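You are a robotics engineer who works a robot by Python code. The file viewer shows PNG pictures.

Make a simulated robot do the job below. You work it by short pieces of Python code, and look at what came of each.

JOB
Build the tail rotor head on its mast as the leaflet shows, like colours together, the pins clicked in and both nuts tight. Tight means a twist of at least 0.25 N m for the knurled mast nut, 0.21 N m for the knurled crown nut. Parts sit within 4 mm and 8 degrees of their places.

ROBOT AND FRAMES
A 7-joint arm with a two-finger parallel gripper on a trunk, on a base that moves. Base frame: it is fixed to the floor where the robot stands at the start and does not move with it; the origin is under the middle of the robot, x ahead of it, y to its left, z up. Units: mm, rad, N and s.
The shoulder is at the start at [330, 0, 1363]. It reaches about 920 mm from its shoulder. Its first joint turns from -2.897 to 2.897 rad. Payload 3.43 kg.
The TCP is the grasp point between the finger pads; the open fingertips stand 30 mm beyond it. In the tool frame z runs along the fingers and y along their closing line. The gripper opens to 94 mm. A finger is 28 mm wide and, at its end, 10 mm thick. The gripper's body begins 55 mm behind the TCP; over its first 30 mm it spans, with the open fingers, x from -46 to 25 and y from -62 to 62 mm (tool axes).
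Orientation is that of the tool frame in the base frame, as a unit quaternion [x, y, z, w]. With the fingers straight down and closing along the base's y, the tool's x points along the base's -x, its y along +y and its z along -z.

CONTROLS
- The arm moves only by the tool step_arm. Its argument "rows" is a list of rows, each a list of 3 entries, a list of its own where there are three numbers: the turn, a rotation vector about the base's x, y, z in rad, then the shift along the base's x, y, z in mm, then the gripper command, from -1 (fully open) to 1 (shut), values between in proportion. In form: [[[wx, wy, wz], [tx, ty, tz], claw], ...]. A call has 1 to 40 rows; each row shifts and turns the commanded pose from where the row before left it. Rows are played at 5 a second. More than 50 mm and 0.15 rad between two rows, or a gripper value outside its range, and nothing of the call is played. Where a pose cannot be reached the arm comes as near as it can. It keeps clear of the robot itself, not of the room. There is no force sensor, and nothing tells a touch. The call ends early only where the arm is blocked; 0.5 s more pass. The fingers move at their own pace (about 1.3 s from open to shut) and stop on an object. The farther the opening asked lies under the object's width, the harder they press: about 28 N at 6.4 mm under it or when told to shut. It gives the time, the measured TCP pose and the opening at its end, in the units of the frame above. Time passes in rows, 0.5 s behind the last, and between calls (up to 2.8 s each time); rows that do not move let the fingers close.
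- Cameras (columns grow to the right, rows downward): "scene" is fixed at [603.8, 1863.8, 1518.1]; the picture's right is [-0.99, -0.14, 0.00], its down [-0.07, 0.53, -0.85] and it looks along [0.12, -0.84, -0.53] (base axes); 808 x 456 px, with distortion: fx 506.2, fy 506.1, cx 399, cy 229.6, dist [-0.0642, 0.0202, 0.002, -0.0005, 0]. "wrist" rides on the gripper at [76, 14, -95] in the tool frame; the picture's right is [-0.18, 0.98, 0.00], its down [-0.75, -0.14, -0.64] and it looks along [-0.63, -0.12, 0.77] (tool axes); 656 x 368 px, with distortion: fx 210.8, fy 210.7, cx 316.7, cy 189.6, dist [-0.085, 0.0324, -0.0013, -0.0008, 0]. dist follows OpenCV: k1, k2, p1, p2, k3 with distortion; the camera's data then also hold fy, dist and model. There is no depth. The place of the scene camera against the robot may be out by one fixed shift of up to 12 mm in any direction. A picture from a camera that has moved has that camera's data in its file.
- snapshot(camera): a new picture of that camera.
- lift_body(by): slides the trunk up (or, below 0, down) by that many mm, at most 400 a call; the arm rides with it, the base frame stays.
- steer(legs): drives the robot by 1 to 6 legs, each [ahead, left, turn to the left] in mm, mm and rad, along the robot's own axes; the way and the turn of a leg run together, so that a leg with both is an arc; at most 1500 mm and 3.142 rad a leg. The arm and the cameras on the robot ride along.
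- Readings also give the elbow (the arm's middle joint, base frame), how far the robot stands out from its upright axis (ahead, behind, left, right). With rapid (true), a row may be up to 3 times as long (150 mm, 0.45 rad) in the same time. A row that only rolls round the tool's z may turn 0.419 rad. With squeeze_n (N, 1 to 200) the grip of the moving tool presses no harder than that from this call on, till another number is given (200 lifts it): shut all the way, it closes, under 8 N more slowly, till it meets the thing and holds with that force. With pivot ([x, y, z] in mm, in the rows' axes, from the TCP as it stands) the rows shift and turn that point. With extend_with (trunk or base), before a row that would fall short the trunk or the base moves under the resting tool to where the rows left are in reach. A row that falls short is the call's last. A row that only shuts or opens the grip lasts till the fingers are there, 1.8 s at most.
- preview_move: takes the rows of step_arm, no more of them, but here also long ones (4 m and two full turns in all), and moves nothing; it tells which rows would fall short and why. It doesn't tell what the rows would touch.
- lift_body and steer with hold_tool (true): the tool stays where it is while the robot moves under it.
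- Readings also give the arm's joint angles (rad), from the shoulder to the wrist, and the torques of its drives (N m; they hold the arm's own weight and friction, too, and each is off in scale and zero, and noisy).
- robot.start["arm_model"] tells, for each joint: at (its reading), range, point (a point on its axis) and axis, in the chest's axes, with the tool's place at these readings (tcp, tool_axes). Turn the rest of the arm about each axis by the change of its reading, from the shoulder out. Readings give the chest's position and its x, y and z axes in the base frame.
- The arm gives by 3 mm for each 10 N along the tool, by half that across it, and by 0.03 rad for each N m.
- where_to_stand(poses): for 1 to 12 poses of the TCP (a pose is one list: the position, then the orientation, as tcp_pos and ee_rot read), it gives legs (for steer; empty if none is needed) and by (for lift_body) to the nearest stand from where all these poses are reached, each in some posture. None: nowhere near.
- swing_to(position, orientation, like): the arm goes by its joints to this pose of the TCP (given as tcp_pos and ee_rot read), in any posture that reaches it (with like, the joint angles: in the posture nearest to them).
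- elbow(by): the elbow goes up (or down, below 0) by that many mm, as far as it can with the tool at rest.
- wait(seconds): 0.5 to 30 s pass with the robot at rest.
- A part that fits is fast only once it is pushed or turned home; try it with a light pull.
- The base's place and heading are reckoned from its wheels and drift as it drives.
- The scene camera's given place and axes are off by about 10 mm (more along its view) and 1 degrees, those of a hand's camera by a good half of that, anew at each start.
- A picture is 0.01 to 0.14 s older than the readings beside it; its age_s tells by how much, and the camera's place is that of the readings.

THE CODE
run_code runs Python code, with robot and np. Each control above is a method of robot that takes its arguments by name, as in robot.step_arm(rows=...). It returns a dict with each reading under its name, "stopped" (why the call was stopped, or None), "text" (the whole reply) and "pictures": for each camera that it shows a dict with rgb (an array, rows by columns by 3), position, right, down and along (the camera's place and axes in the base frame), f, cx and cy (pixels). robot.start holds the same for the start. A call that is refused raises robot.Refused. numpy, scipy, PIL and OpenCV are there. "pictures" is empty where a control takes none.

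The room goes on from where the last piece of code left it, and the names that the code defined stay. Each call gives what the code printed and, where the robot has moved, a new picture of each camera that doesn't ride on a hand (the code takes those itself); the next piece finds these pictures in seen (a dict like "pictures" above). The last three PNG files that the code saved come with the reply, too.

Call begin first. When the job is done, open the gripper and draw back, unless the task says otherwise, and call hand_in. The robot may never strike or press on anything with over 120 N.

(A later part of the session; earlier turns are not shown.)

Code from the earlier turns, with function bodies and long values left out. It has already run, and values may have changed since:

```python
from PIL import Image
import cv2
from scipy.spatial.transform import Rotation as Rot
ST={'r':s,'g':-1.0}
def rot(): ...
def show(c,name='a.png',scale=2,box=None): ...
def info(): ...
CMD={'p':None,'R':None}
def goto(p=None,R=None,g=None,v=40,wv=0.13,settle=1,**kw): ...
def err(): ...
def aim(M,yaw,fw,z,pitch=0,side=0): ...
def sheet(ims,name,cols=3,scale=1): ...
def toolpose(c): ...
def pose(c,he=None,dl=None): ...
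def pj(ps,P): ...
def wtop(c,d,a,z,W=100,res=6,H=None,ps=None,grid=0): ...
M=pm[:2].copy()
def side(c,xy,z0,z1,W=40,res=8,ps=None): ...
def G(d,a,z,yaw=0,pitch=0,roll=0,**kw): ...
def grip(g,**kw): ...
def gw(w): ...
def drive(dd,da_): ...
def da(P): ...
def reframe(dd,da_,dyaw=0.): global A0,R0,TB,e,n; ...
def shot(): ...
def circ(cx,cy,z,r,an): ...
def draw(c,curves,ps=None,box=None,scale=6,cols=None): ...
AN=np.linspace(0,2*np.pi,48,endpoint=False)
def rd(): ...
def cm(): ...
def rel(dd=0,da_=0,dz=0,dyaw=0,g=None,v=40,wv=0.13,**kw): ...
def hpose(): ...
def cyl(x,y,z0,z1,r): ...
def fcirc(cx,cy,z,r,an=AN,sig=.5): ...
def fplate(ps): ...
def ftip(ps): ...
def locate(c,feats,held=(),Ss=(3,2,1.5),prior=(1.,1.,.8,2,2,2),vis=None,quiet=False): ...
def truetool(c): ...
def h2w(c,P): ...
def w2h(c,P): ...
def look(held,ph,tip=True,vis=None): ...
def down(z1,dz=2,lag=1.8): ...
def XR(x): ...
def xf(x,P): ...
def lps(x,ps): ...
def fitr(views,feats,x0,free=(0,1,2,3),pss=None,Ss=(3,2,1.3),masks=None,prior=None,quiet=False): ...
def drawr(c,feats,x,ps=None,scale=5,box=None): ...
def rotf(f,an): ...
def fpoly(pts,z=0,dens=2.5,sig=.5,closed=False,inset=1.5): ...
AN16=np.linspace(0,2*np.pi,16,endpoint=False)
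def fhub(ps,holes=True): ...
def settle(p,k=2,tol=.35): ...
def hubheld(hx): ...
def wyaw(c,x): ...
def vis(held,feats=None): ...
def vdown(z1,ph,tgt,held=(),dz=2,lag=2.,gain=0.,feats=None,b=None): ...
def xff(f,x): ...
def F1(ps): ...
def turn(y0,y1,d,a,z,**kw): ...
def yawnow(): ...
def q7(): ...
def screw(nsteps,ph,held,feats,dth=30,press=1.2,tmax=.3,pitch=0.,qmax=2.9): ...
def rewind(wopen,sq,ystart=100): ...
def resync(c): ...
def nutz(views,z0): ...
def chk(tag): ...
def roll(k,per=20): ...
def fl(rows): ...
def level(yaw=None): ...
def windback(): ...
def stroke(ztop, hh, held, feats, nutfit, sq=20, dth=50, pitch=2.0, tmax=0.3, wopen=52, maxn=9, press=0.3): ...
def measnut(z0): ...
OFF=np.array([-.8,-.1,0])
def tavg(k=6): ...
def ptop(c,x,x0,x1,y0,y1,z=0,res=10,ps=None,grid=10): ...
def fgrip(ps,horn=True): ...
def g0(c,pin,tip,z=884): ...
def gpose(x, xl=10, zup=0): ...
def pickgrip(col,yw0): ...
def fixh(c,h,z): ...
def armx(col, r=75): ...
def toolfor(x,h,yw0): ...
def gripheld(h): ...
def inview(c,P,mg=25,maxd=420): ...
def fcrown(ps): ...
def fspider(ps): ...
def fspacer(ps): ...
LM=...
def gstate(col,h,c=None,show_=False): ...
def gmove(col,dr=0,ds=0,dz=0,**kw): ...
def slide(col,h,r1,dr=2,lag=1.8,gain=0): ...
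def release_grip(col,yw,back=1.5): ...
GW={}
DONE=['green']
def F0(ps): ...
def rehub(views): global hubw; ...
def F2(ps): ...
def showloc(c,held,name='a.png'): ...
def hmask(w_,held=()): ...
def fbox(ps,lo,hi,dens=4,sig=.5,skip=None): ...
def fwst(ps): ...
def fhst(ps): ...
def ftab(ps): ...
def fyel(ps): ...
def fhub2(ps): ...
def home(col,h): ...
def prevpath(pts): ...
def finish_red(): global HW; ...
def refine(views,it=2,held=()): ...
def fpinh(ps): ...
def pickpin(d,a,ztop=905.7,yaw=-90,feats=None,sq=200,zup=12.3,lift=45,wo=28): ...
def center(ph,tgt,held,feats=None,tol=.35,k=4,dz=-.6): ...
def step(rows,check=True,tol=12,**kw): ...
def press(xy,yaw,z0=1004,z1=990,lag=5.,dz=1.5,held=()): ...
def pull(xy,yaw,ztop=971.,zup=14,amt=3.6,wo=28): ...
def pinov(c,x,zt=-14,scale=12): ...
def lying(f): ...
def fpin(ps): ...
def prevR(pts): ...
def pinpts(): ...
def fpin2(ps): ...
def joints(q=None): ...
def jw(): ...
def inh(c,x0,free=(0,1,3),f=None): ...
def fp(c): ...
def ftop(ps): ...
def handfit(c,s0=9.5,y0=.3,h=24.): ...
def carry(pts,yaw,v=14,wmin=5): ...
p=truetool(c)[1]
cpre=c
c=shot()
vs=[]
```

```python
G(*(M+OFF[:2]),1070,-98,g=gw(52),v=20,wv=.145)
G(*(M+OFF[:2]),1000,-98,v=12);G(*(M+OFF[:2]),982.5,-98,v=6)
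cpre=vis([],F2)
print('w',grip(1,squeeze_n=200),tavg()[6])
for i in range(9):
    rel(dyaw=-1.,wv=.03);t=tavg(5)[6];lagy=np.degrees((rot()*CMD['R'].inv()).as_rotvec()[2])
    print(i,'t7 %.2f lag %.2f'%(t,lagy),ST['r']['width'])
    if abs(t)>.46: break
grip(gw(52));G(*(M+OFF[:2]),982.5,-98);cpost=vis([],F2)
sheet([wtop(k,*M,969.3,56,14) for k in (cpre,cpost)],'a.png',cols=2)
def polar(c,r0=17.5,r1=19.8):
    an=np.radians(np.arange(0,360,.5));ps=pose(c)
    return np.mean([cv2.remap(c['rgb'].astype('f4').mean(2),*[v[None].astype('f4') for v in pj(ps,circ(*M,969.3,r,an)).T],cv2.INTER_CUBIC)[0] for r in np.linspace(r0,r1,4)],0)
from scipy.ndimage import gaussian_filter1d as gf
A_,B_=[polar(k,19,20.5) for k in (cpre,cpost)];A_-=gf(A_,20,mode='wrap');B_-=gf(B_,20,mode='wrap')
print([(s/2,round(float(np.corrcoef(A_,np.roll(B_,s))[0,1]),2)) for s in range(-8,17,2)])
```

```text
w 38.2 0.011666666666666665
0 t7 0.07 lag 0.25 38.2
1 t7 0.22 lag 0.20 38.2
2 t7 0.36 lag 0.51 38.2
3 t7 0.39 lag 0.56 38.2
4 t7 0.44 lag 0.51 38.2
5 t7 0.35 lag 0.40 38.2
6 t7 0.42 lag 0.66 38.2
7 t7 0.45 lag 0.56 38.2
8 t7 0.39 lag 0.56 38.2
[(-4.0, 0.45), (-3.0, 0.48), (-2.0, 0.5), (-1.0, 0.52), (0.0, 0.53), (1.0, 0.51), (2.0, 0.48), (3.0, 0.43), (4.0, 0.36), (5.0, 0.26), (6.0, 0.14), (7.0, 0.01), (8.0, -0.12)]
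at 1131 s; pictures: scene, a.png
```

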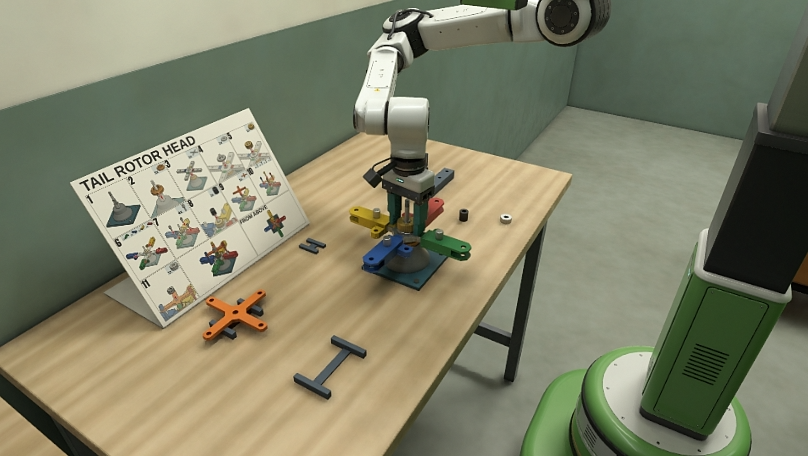

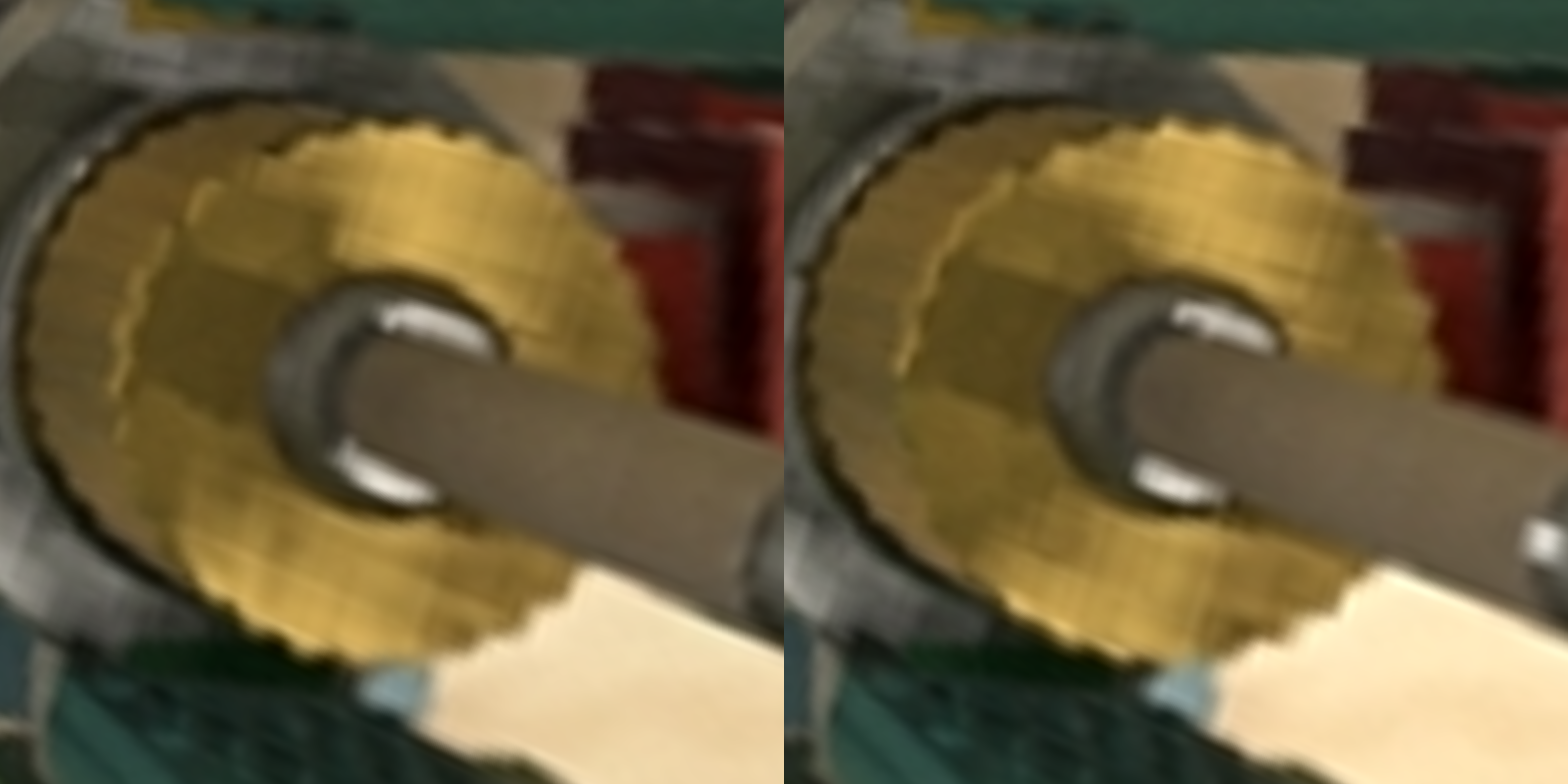

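```python
rel(dz=1100-cm()[2],v=15)
G(250,600,1110,-90,v=25)
print(da(ST['r']['chest position']).round(1),ST['r']['robot x, y, heading'],ST['r']['stands out'])
drive(-90,110);info()
goto(*aim(M,-90,-15,1085),v=25);c=shot();showloc(c,[])
```

```text
[  -0.1  386.5 1354.4] [125.8, 944.2, -0.388] [753.0, 450.0, 317.0, 339.0]
chest [ -92.4  495.1 1354.3] [77.1, 1079.5, -0.383] [-550.0, 60.0]
t 1135.8 tcp [ 157.6  710.7 1107.7] yaw -89.7 z [ 0.001  0.002 -1.   ] w 52.3 q [0.358, 1.576, -1.7, 2.183, -1.642, 1.461, 0.257] elb [ 268.  402. 1351.]
at 1138 s; pictures: scene, a.png
```

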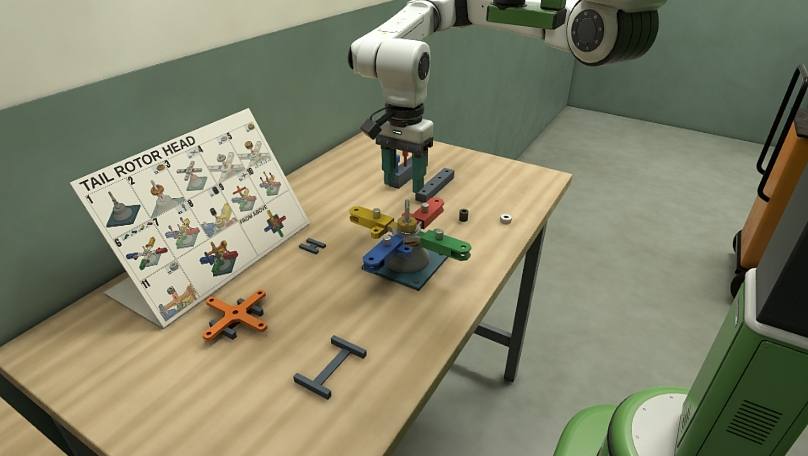

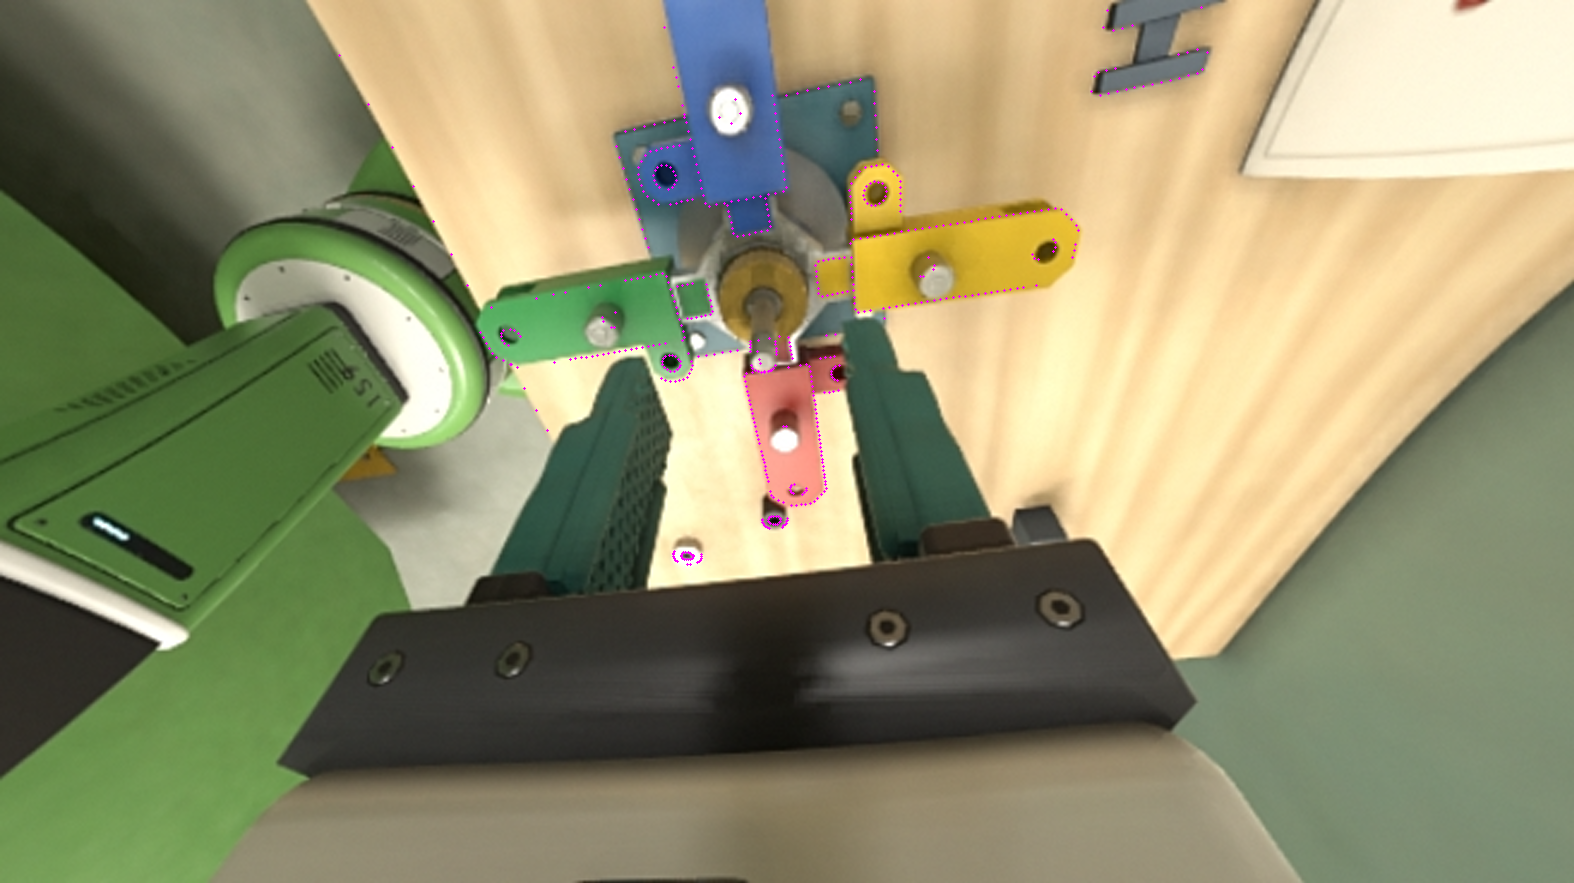

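```python
fgrip_old=fgrip
def fgrip(ps,horn=True):
    o=fpoly([(-32.6,-17.2),(57.7,-17.2),(68,-7.5),(68,7.5),(57.7,17.2),(-32.6,17.2)],closed=True,dens=3,sig=.6)
    o+=[fcirc(54,0,0,5.1,AN16,.3)]
    if horn: o+=[fcirc(-19.6,32.8,-8,4.8,AN16,.4)]+fpoly([(-30.3,22),(-30.3,37.5),(-24.5,43.7),(-14.5,43.7),(-8.7,37.5),(-8.7,22)],z=-8,sig=.8)
    return o
vs=[];D=[]
for y in (-150,-90,-30,30):
    goto(*aim(M,y,-15,1085),wv=.145);c=shot();locate(c,F2,[],Ss=(5,3,2,1.5),prior=(5,5,3,3,3,10));vs.append(c)
    # express as the shift of the mast
    p=toolpose(c)[1];dl=c['dl'];v=np.r_[M,1000]-p;D.append(np.r_[dl[:3]+np.cross(dl[3:]*1e-3,v),dl[5]])
D=np.array(D);print(D.round(2),D.mean(0))
```

```text
loc dl [-0.94 -0.2  -0.23  0.93  1.36 12.  ] n 606 med 0.26 sd [0.18 0.14 0.13]
loc dl [-1.15 -0.25 -0.64 -6.49  2.88  9.08] n 641 med 0.30 sd [0.15 0.15 0.14]
loc dl [ 0.3  -1.36 -0.26 -1.3  -0.35  1.31] n 648 med 0.35 sd [0.13 0.1  0.09]
loc dl [-0.67 -0.93 -1.16  2.88 -0.43 12.27] n 667 med 0.24 sd [0.16 0.09 0.12]
[[-0.96 -0.29 -0.22 12.  ]
 [-1.24 -0.82 -0.52  9.08]
 [ 0.35 -1.45 -0.24  1.31]
 [-0.73 -0.53 -1.14 12.27]] [-0.644 -0.773 -0.53   8.665]
at 1146 s; pictures: scene
```

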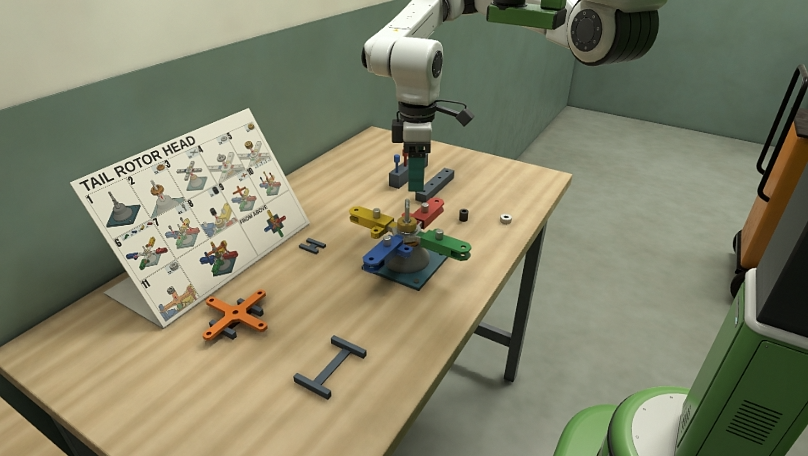

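```python
reframe(.64,.77,-.0087)
sp=LM['spacer'][1].copy()
G(199,600,1085,-45,v=25,wv=.145)
G(sp[0],sp[1],1000,-45,g=gw(40),v=25);v1=vis([],F2)
G(sp[0],sp[1],925,-45,v=15);v2=vis([],F2);info();print(v1['dl'].round(1),v2['dl'].round(1))
c=v2;c['dl']=np.zeros(6);x=fitr([c],fspacer,sp,free=(0,1));show(c,'a.png',2)
```

```text
t 1151.9 tcp [168.9 430.1 925.1] yaw -45.1 z [ 0.     0.002 -1.   ] w 40.3 q [1.21, 1.496, -2.224, 2.168, -2.039, 1.093, -1.246] elb [  71.  161. 1297.]
[ -1.3   1.3   0.2   6.2   3.8 -10.2] [ -1.1   0.8  -0.8   4.2   2.4 -10.4]
fit [170.22 427.05 885.53] [0. 0. 0.] med 0.23 n 35
at 1152 s; pictures: scene, a.png
```

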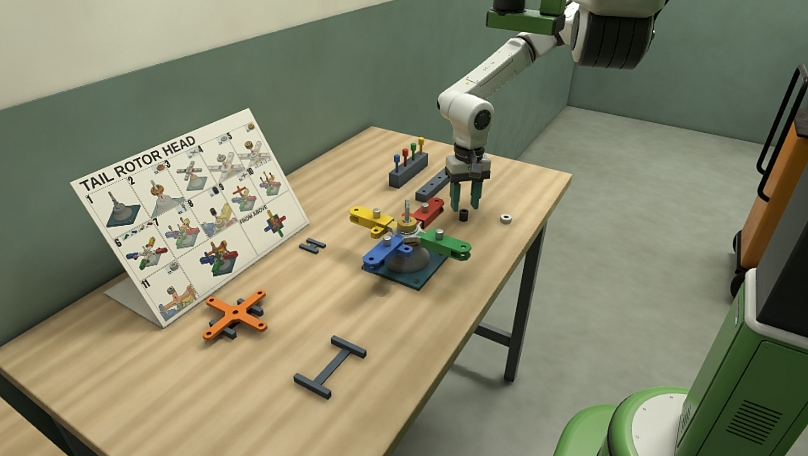

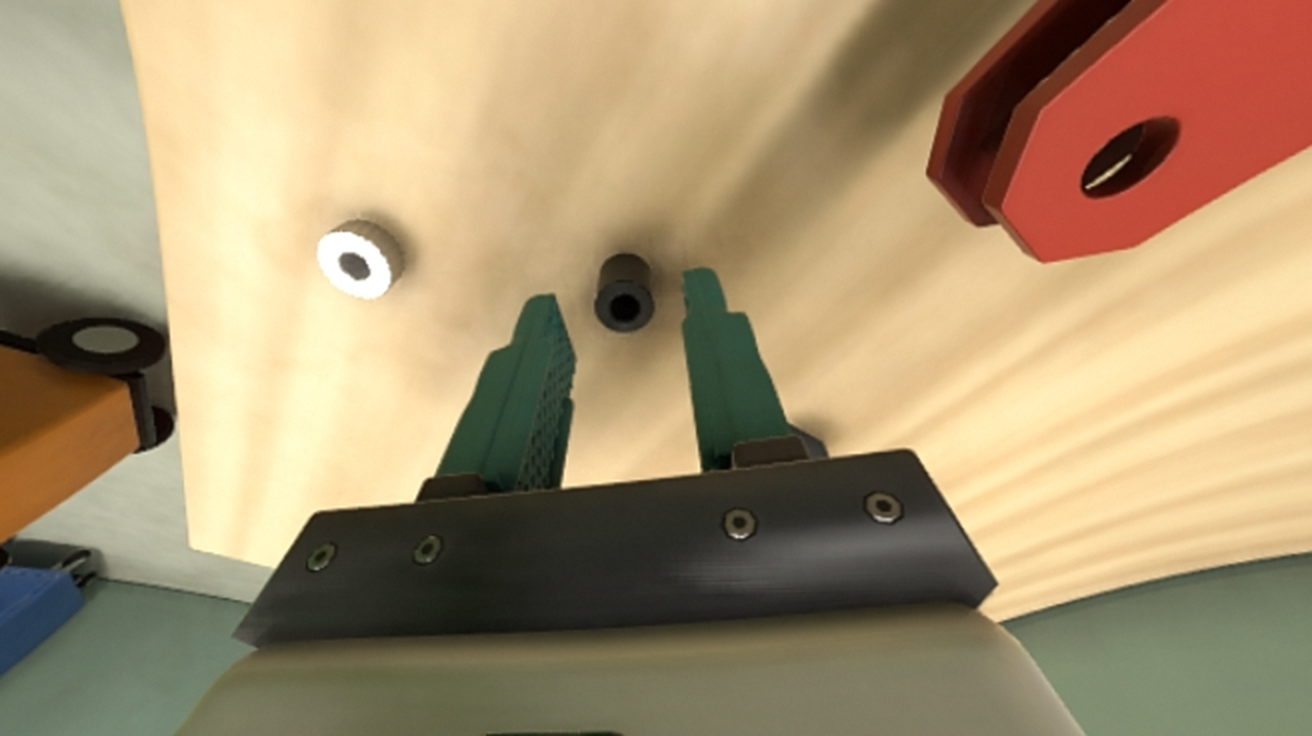

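```python
G(x[0]-.3,x[1]-.6,905,-45,v=8);G(x[0]-.3,x[1]-.6,894,-45,v=5);c=shot()
h=fitr([c],fspacer,[0,0,-8.3],free=(0,1,2),pss=[hpose()],Ss=(4,2,1.3));print(rd())
h=fitr([c],fspacer,[h[0],h[1],885.7-rd()[2]],free=(0,1),pss=[hpose()],Ss=(2,1.3))
if abs(h[1]-.4)>.6 or abs(h[0])>1.2:
    v=Rot.from_rotvec([0,0,np.radians(-45)]).apply([h[0],h[1]-.4,0]);rel(v[0],v[1],0);c=shot();h=fitr([c],fspacer,[0,.4,885.7-rd()[2]],free=(0,1),pss=[hpose()],Ss=(3,2,1.3))
print('w',grip(1,squeeze_n=20),885.7-rd()[2]);cg=shot();rel(dz=30,v=5);c2=shot();print(ST['r']['width'])
LM.pop('spacer');reframe(0,0,.005)
h2=fitr([c2],fspacer,[h[0],.4,h[2]],free=(0,1),pss=[hpose()],Ss=(3,2,1.3))
h3=fitr([c2],fspacer,h2,free=(0,1,2),pss=[hpose()],Ss=(2,1.3))
def cylov(c,h,rings,box=[275,115,350,210],scale=8): return draw(c,[circ(h[0],h[1],h[2]+dz,r,AN) for dz,r in rings],hpose(),box=box,scale=scale)
SPR=[(0,5.5),(0,10.75),(-24,10.75)]
Image.fromarray(np.hstack([cylov(c,h,SPR),cylov(cg,h2,SPR),cylov(c2,h2,SPR)])).save('a.png')
```

```text
fit [-0.48  0.56 -9.13] [0. 0. 0.] med 0.18 n 33
[170.68  427.066 895.7  ]
fit [  0.22   0.39 -10.  ] [0. 0. 0.] med 0.24 n 33
w 21.1 -10.099999999999909
21.1
fit [ -0.52   0.44 -10.  ] [0. 0. 0.] med 0.15 n 11
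fit [-1.71  0.67 -8.49] [0. 0. 0.] med 0.11 n 11
at 1157 s; pictures: scene, a.png
```

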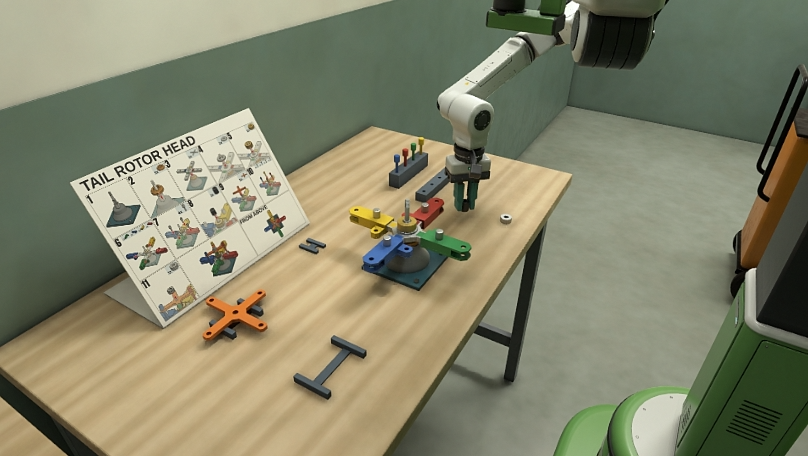

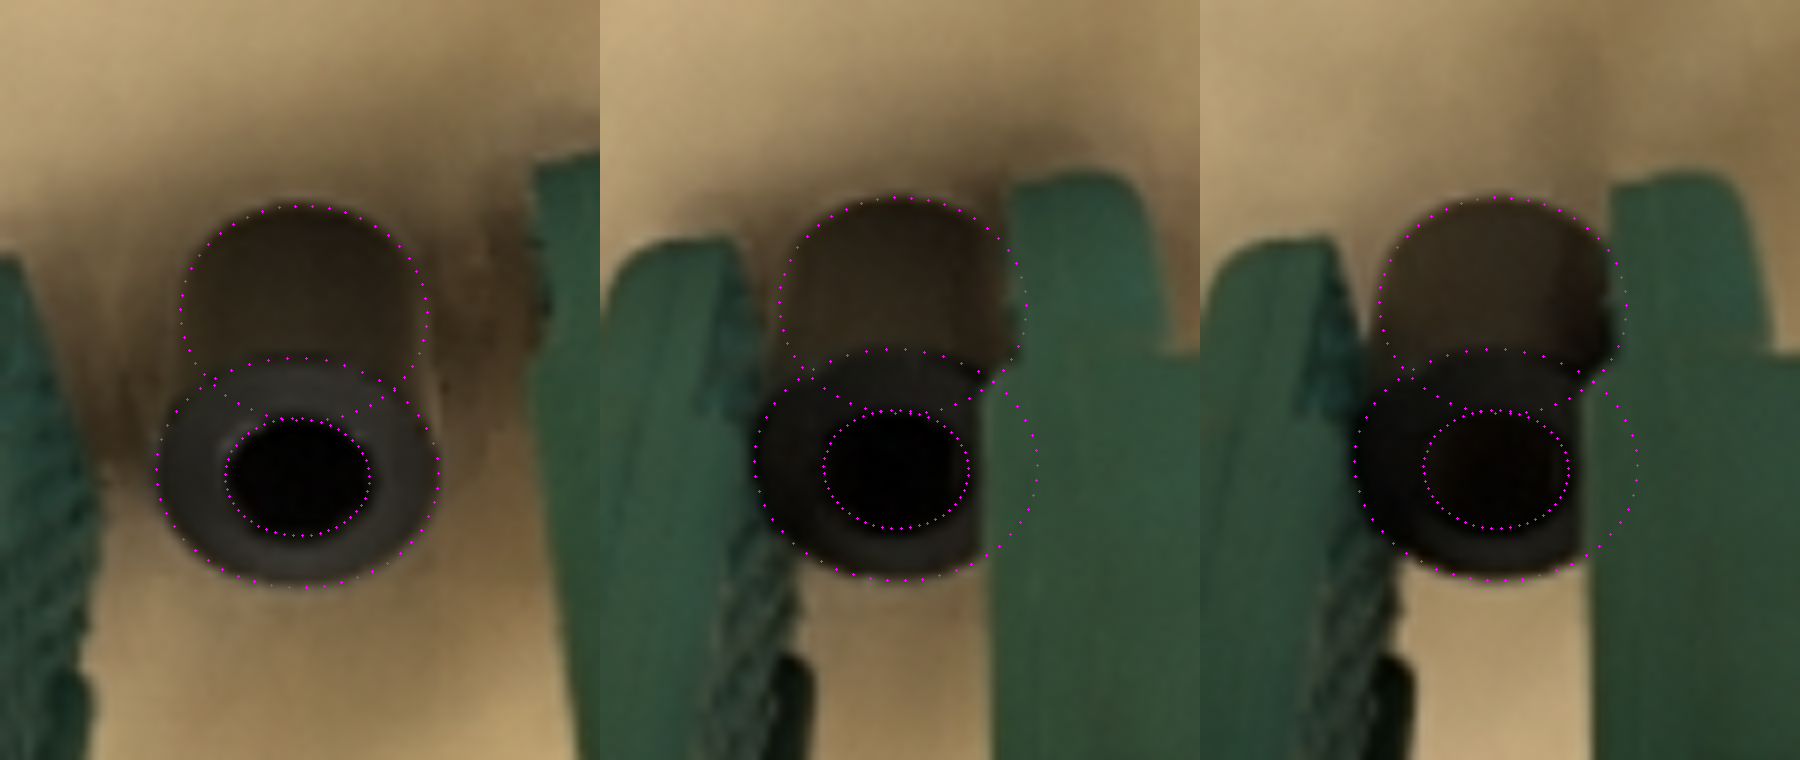

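```python
ph=np.array([-1.1,.45,-33.2]);held=[cyl(-1.1,.45,-34.5,-8,11.8)]
carry([(172,440,1000),(185,540,1064),(*M,1064)],-45)
rel(dz=-6,v=3)
c=center(ph,M,held)
Image.fromarray(cylov(c,[-1.1,.45,-9.2],SPR,box=[275,100,350,210])).save('b.png');showloc(c,held);print(c['dl'].round(1))
```

```text
[ 172  440 1000] 21.1
[ 185  540 1064] 21.1
[ 199.  654. 1064.] 21.1
err [ 0.1  -2.99] z 1024.4 [ 0.4  2.  -0.4]
err [-0.28 -0.7 ] z 1025.3 [0.6 2.3 1.1]
err [ 0.42 -0.19] z 1024.7 [0.1 2.2 1.1]
err [-0.52  0.68] z 1022.9 [ 0.8  1.4 -0.1]
[ 0.4  0.7  0.2 -1.6  1.4  8.6]
at 1165 s; pictures: scene, b.png, a.png
```

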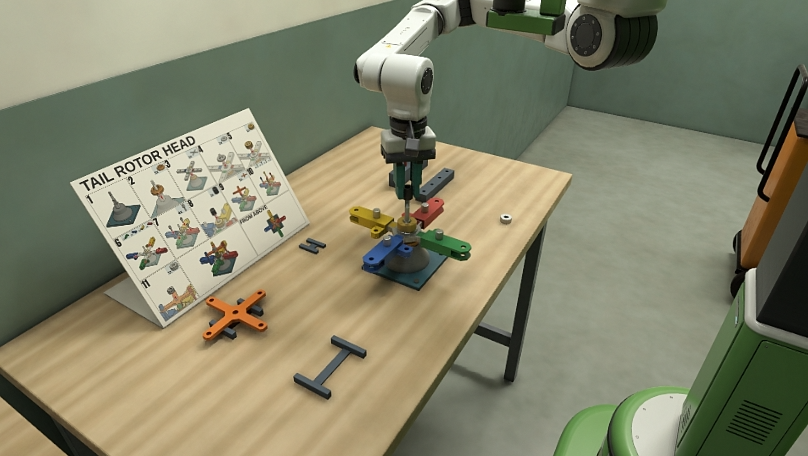

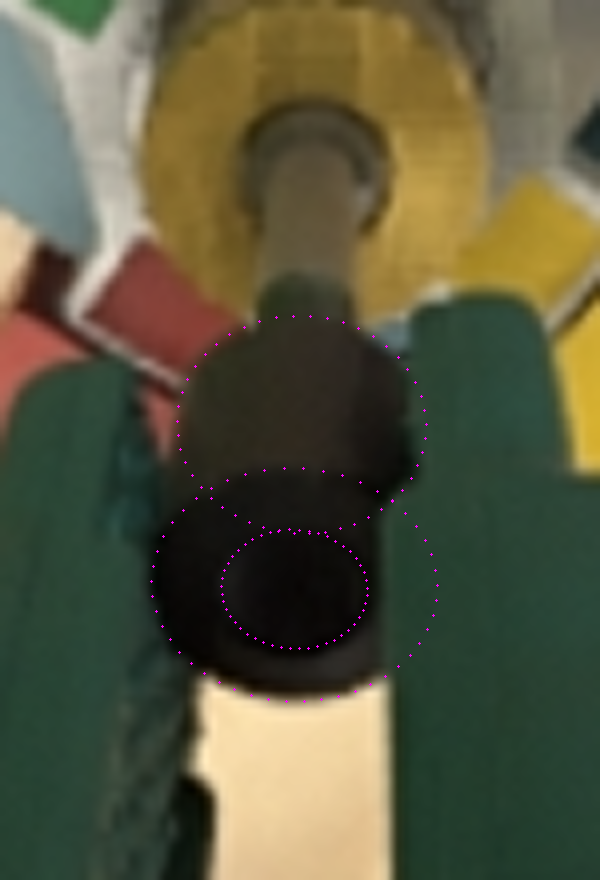

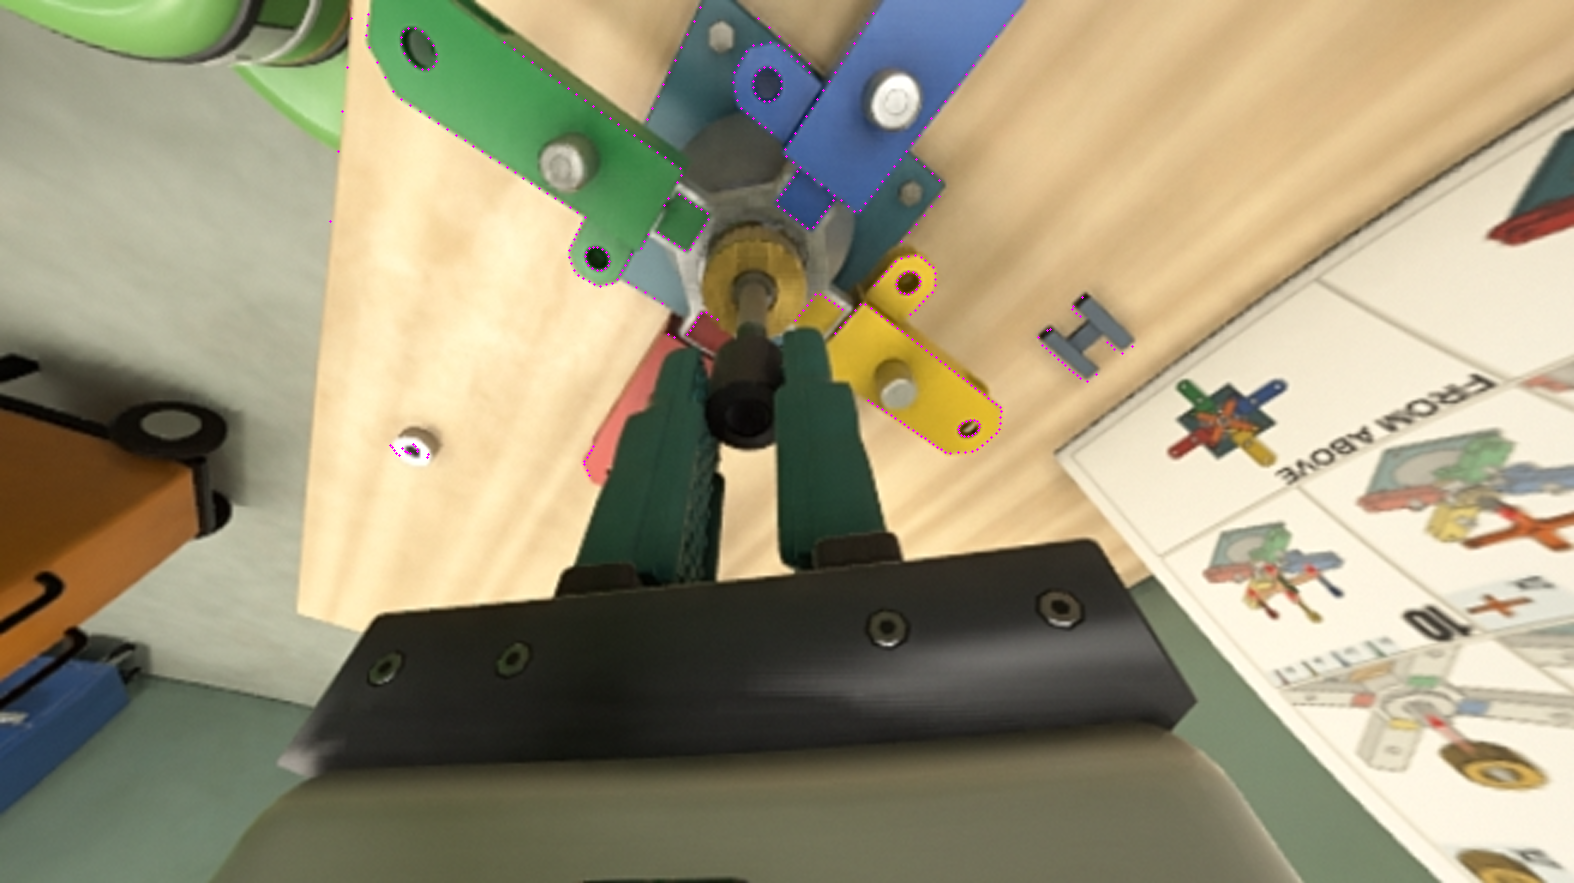

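```python
rel(-.25,.35,0)
c=vdown(1042,ph,M,held,dz=1.8,lag=2.2,feats=F2,gain=.4)
show(c,'a.png',2)
```

```text
cmd 1054.4 part [   0.07    0.12 1021.92] vis-cmd [0.6 1.9 0.7] rd-cmd [ 0.  -0.1  0.5] [ 1.   14.46 10.12  2.28  1.    0.08] 21.1
cmd 1052.6 part [  -0.67   -0.43 1020.1 ] vis-cmd [-0.2  1.4  0.7] rd-cmd [-0.5 -0.2  1. ] [ 1.02 14.59 10.32  2.88  1.08  0.14] 21.1
cmd 1050.8 part [   0.47    0.04 1018.16] vis-cmd [0.7 1.6 0.6] rd-cmd [0.3 2.5 0.5] [ 0.72 14.32 11.06  2.5   1.01  0.13] 21.1
cmd 1049.0 part [   0.18    0.72 1016.17] vis-cmd [0.7 2.2 0.4] rd-cmd [-0.9  2.   0.5] [ 1.   13.98 10.51  2.17  1.05  0.16] 21.1
cmd 1047.2 part [  -0.06    0.29 1014.58] vis-cmd [0.5 2.1 0.6] rd-cmd [ 0.8  1.8 -0.3] [ 1.08 14.26 10.67  2.99  1.11  0.07] 21.1
cmd 1045.4 part [  -0.05   -0.01 1012.82] vis-cmd [0.5 1.8 0.6] rd-cmd [-0.8  0.4 -1. ] [ 0.46 14.24 10.14  2.11  1.14  0.12] 21.1
cmd 1043.6 part [   0.04    0.05 1011.38] vis-cmd [0.6 1.9 1. ] rd-cmd [0.3 1.3 1.1] [ 0.47 13.97 10.47  2.26  1.02  0.08] 21.1
cmd 1042.0 part [  -0.47   -0.38 1008.98] vis-cmd [0.1 1.4 0.2] rd-cmd [-0.5  0.6 -0.7] [ 1.53 15.12 10.91  3.85  1.28  0.13] 21.1
at 1172 s; pictures: scene, a.png
```

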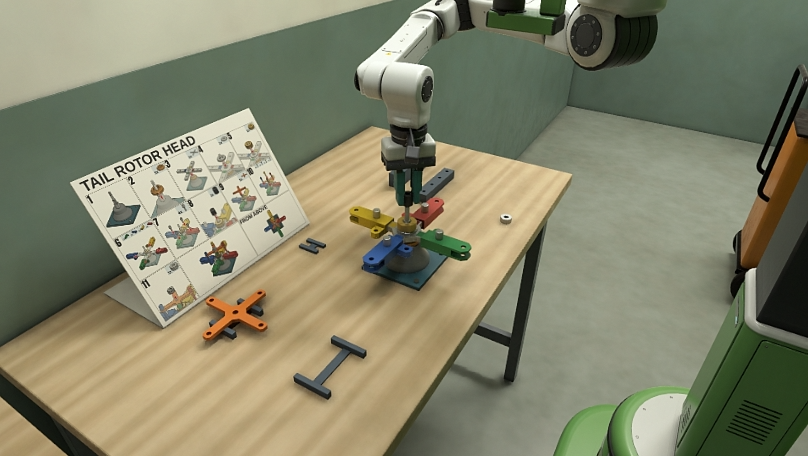

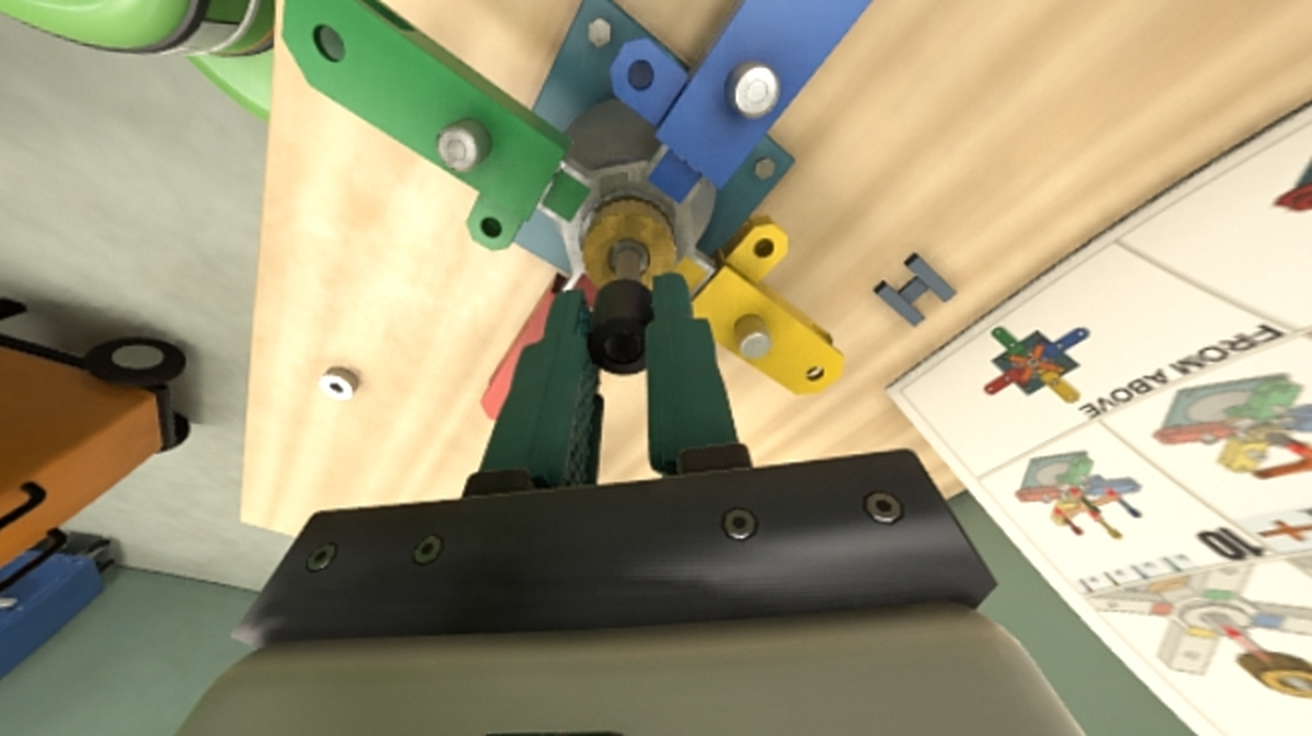

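```python
c=vdown(1010,ph,M,held,dz=4,lag=2.4,feats=F2,b=.5)
if cm()[2]<1010.1: c=vdown(997,ph,M,held,dz=1.8,lag=3.2,feats=F2,b=.5)
show(c,'a.png',2)
```

```text
cmd 1038.0 part [  -0.29   -0.28 1005.36] vis-cmd [0.2 1.4 0.6] rd-cmd [ 0.3  1.5 -0. ] [ 0.8  14.61  9.95  3.45  0.99  0.15] 21.1
cmd 1034.0 part [  -0.04   -0.09 1001.8 ] vis-cmd [0.4 1.6 1. ] rd-cmd [ 1.1 -0.1 -0.2] [ 1.04 14.84 10.65  2.59  1.08  0.03] 21.1
cmd 1030.0 part [ -0.11  -0.08 997.28] vis-cmd [0.3 1.6 0.5] rd-cmd [ 0.2  0.4 -0.2] [ 0.7  15.22 10.18  3.07  1.05  0.05] 21.1
cmd 1026.0 part [ -0.25   0.47 993.04] vis-cmd [0.2 2.2 0.2] rd-cmd [0.3 0.7 1. ] [ 0.17 14.55 10.6   3.22  1.09  0.02] 21.1
cmd 1022.0 part [  0.27   0.8  989.07] vis-cmd [0.7 2.8 0.3] rd-cmd [0.8 1.8 0.6] [ 0.82 14.34 10.65  2.69  1.12  0.02] 21.1
cmd 1018.0 part [ -0.21   0.1  984.94] vis-cmd [0.2 1.7 0.1] rd-cmd [ 0.6  1.1 -0.5] [ 0.45 14.87 10.84  2.61  1.04  0.15] 21.1
cmd 1014.0 part [  0.19   0.01 980.93] vis-cmd [0.6 1.6 0.1] rd-cmd [ 0.3  0.1 -0.4] [ 1.12 14.59 10.41  3.01  1.04  0.09] 21.1
cmd 1010.0 part [ -0.43  -0.21 977.31] vis-cmd [-0.   1.4  0.5] rd-cmd [-0.1  0.5  0.8] [ 0.26 14.8  10.3   3.2   1.23  0.19] 21.1
cmd 1008.2 part [ -0.37   0.18 975.16] vis-cmd [0.1 1.8 0.2] rd-cmd [-0.8  0.4 -0.9] [ 1.07 14.91 10.48  2.83  1.23  0.09] 21.1
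cmd 1006.4 part [ -0.08   0.41 973.9 ] vis-cmd [0.4 2.  0.7] rd-cmd [ 1.   0.7 -0.6] [ 0.81 14.16  9.9   2.79  0.98  0.09] 21.1
cmd 1004.6 part [  0.11   0.42 972.5 ] vis-cmd [0.5 2.1 1.1] rd-cmd [0.7 0.8 0.6] [ 0.29 15.12  9.98  3.14  0.99  0.05] 21.1
cmd 1002.8 part [  0.04   0.44 971.8 ] vis-cmd [0.4 2.1 2.2] rd-cmd [0.4 1.9 2. ] [ 0.06 13.94  9.34  3.85  1.16 -0.12] 21.1
cmd 1001.0 part [  0.02   0.46 971.81] vis-cmd [0.4 2.1 4. ] rd-cmd [0.5 1.8 3.8] [ 0.24 12.21  7.34  1.62  0.35 -0.21] 21.1
BLOCKED
at 1179 s; pictures: scene, a.png
```

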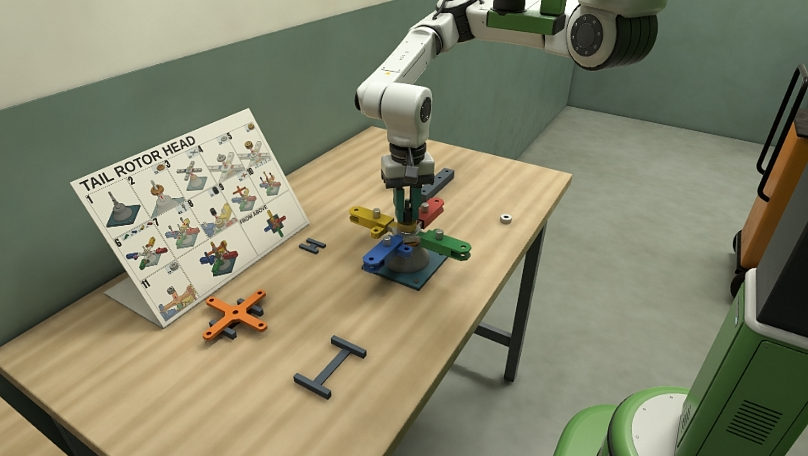

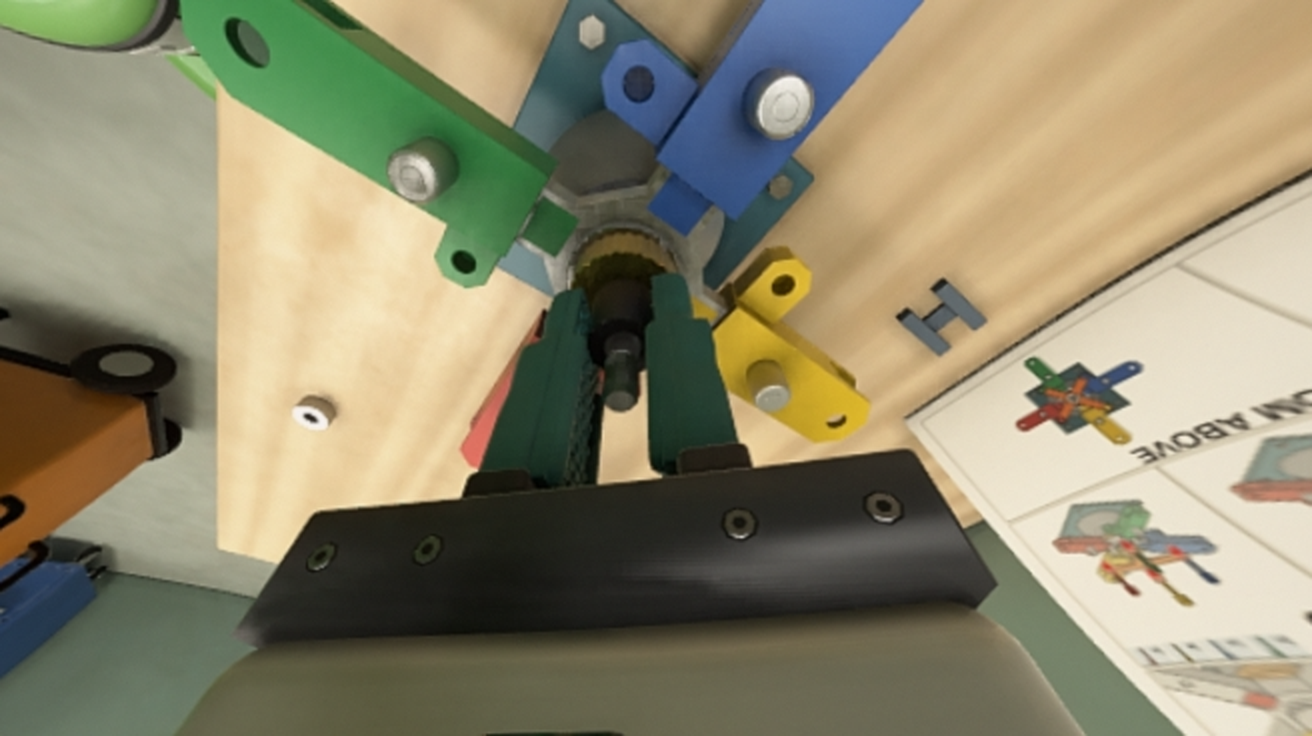

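```python
rel(dz=3);grip(gw(40));rel(dz=1085-cm()[2],v=15)
def Ffix(ps):
    o=[fplate(ps)]+ftip(ps)
    for k,(f,x) in LM.items():
        if k!='hub': o+=[xff(g,x) for g in f(lps(x,ps))]
    return o
vs=[]
for y,z in ((30,1085),(-30,1075),(-90,1085),(-150,1075)):
    goto(*aim(M,y,-15,z),g=gw(70),wv=.145);c=shot();locate(c,Ffix,[],Ss=(4,3,2,1.5),prior=(1.5,1.5,1.5,3,3,4));vs.append(c)
for col in DONE:
    GW[col]=fitr(vs,fgrip,GW[col],free=(0,1,3),Ss=(3,2,1.3))
hx=fitr(vs,fhub2,LM['hub'][1],free=(0,1,3));LM['hub']=(fhub2,hx)
refine(vs)
xs=fitr(vs,fspacer,[*M,995.5],free=(0,1,2))
showloc(vs[1],[]);sheet([side(k,M,945,1025,60,8) for k in vs[:3]],'b.png',cols=3)
```

```text
loc dl [ 0.11  0.49  0.33 -0.42  0.48 -5.15] n 161 med 0.11 sd [0.28 0.14 0.33]
loc dl [ 0.04  1.77 -0.3   0.63 -0.29 -5.42] n 185 med 0.18 sd [0.19 0.21 0.11]
loc dl [ 1.25 -0.58  0.07  1.82  1.37 -1.86] n 128 med 0.16 sd [0.19 0.22 0.26]
loc dl [ 0.38  0.51  1.31  2.13  1.21 -5.02] n 115 med 0.24 sd [0.31 0.22 0.43]
fit [124.45 655.1  953.  ] [179.12   0.     0.  ] med 0.25 n 425
fit [200.57 728.28 953.  ] [89.05  0.    0.  ] med 0.23 n 441
fit [274.11 652.44 953.  ] [-1.08  0.    0.  ] med 0.26 n 384
fit [197.68 579.35 953.  ] [269.28   0.     0.  ] med 0.22 n 419
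fit [198.99 653.83 948.15] [-1.32  0.    0.  ] med 0.38 n 261
green [-74.73   1.5 ] r 74.42 179.09
blue [ 1.34 74.58] r 74.49 89.08
yellow [74.8 -1.2] r 75.13 -1.11
red [ -1.5  -74.14] r 74.25 269.27
fit [199.44 654.05 996.04] [0. 0. 0.] med 0.20 n 106
at 1191 s; pictures: scene, a.png, b.png
```

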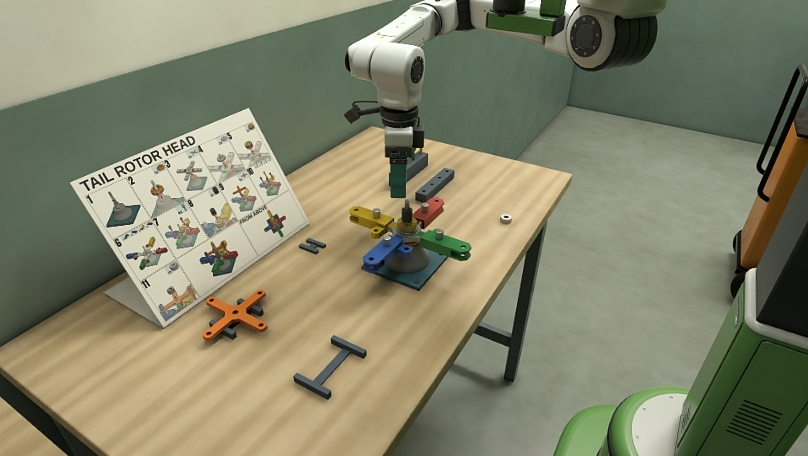

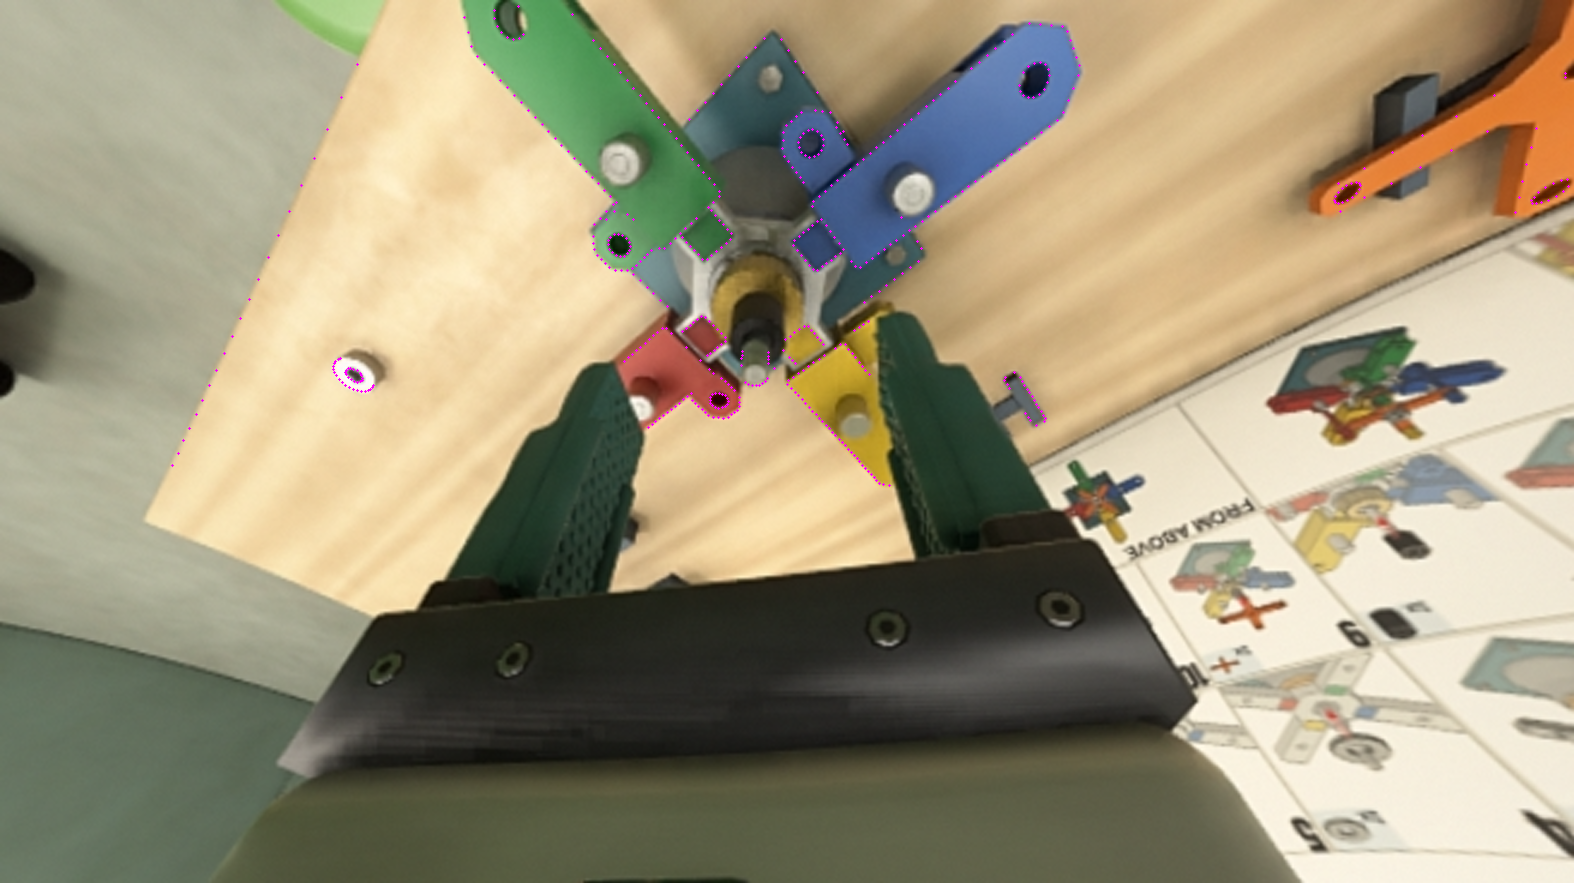

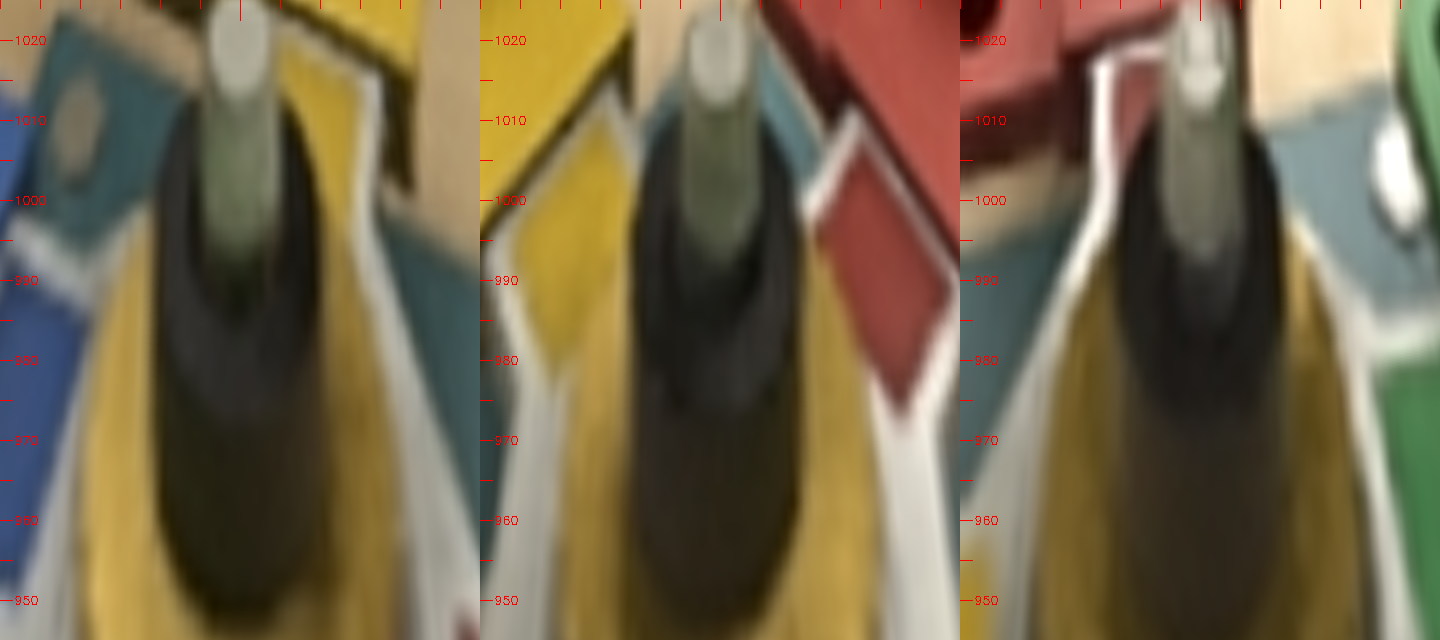

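```python
reframe(-.4,-.5,.0044)
HH={col:xf(GW[col],[-19.6,32.8,-8]) for col in DONE}
for col in DONE: v=HH[col][:2]-M;print(col,v.round(2),np.linalg.norm(v).round(2),np.degrees(np.arctan2(v[1],v[0])).round(2))
S0=LM['spider'][1].copy()
G(230,720,1085,-60,v=25,wv=.145);G(300,850,1060,0,v=30,wv=.145)
prevpath([(406,975,1000,0),(406,975,898,0)])
prevpath([(350,975,1000,0),(350,975,898,0)])
print(ST['r']['trunk travel left (down, up)'],ST['r']['chest position'])
```

```text
green [-55.65 -31.61] 64.0 -150.4
blue [-31.77  55.5 ] 63.95 119.78
yellow [55.84 31.97] 64.35 29.79
red [ 31.55 -54.96] 63.37 -60.14
4 would fall short: row 3, 4 (row 3: joint 4 at its end (1 is at the shoulder); short by 52.0 mm and 0.0 rad; the last pose is in reach with the trunk moved by -50.0 mm; with extend_with the robot looks for a place from which the rows are in reach)
4 every row is in reach
[-549.0, 61.0] [389.1, 955.0, 1345.7]
at 1196 s; pictures: scene
```

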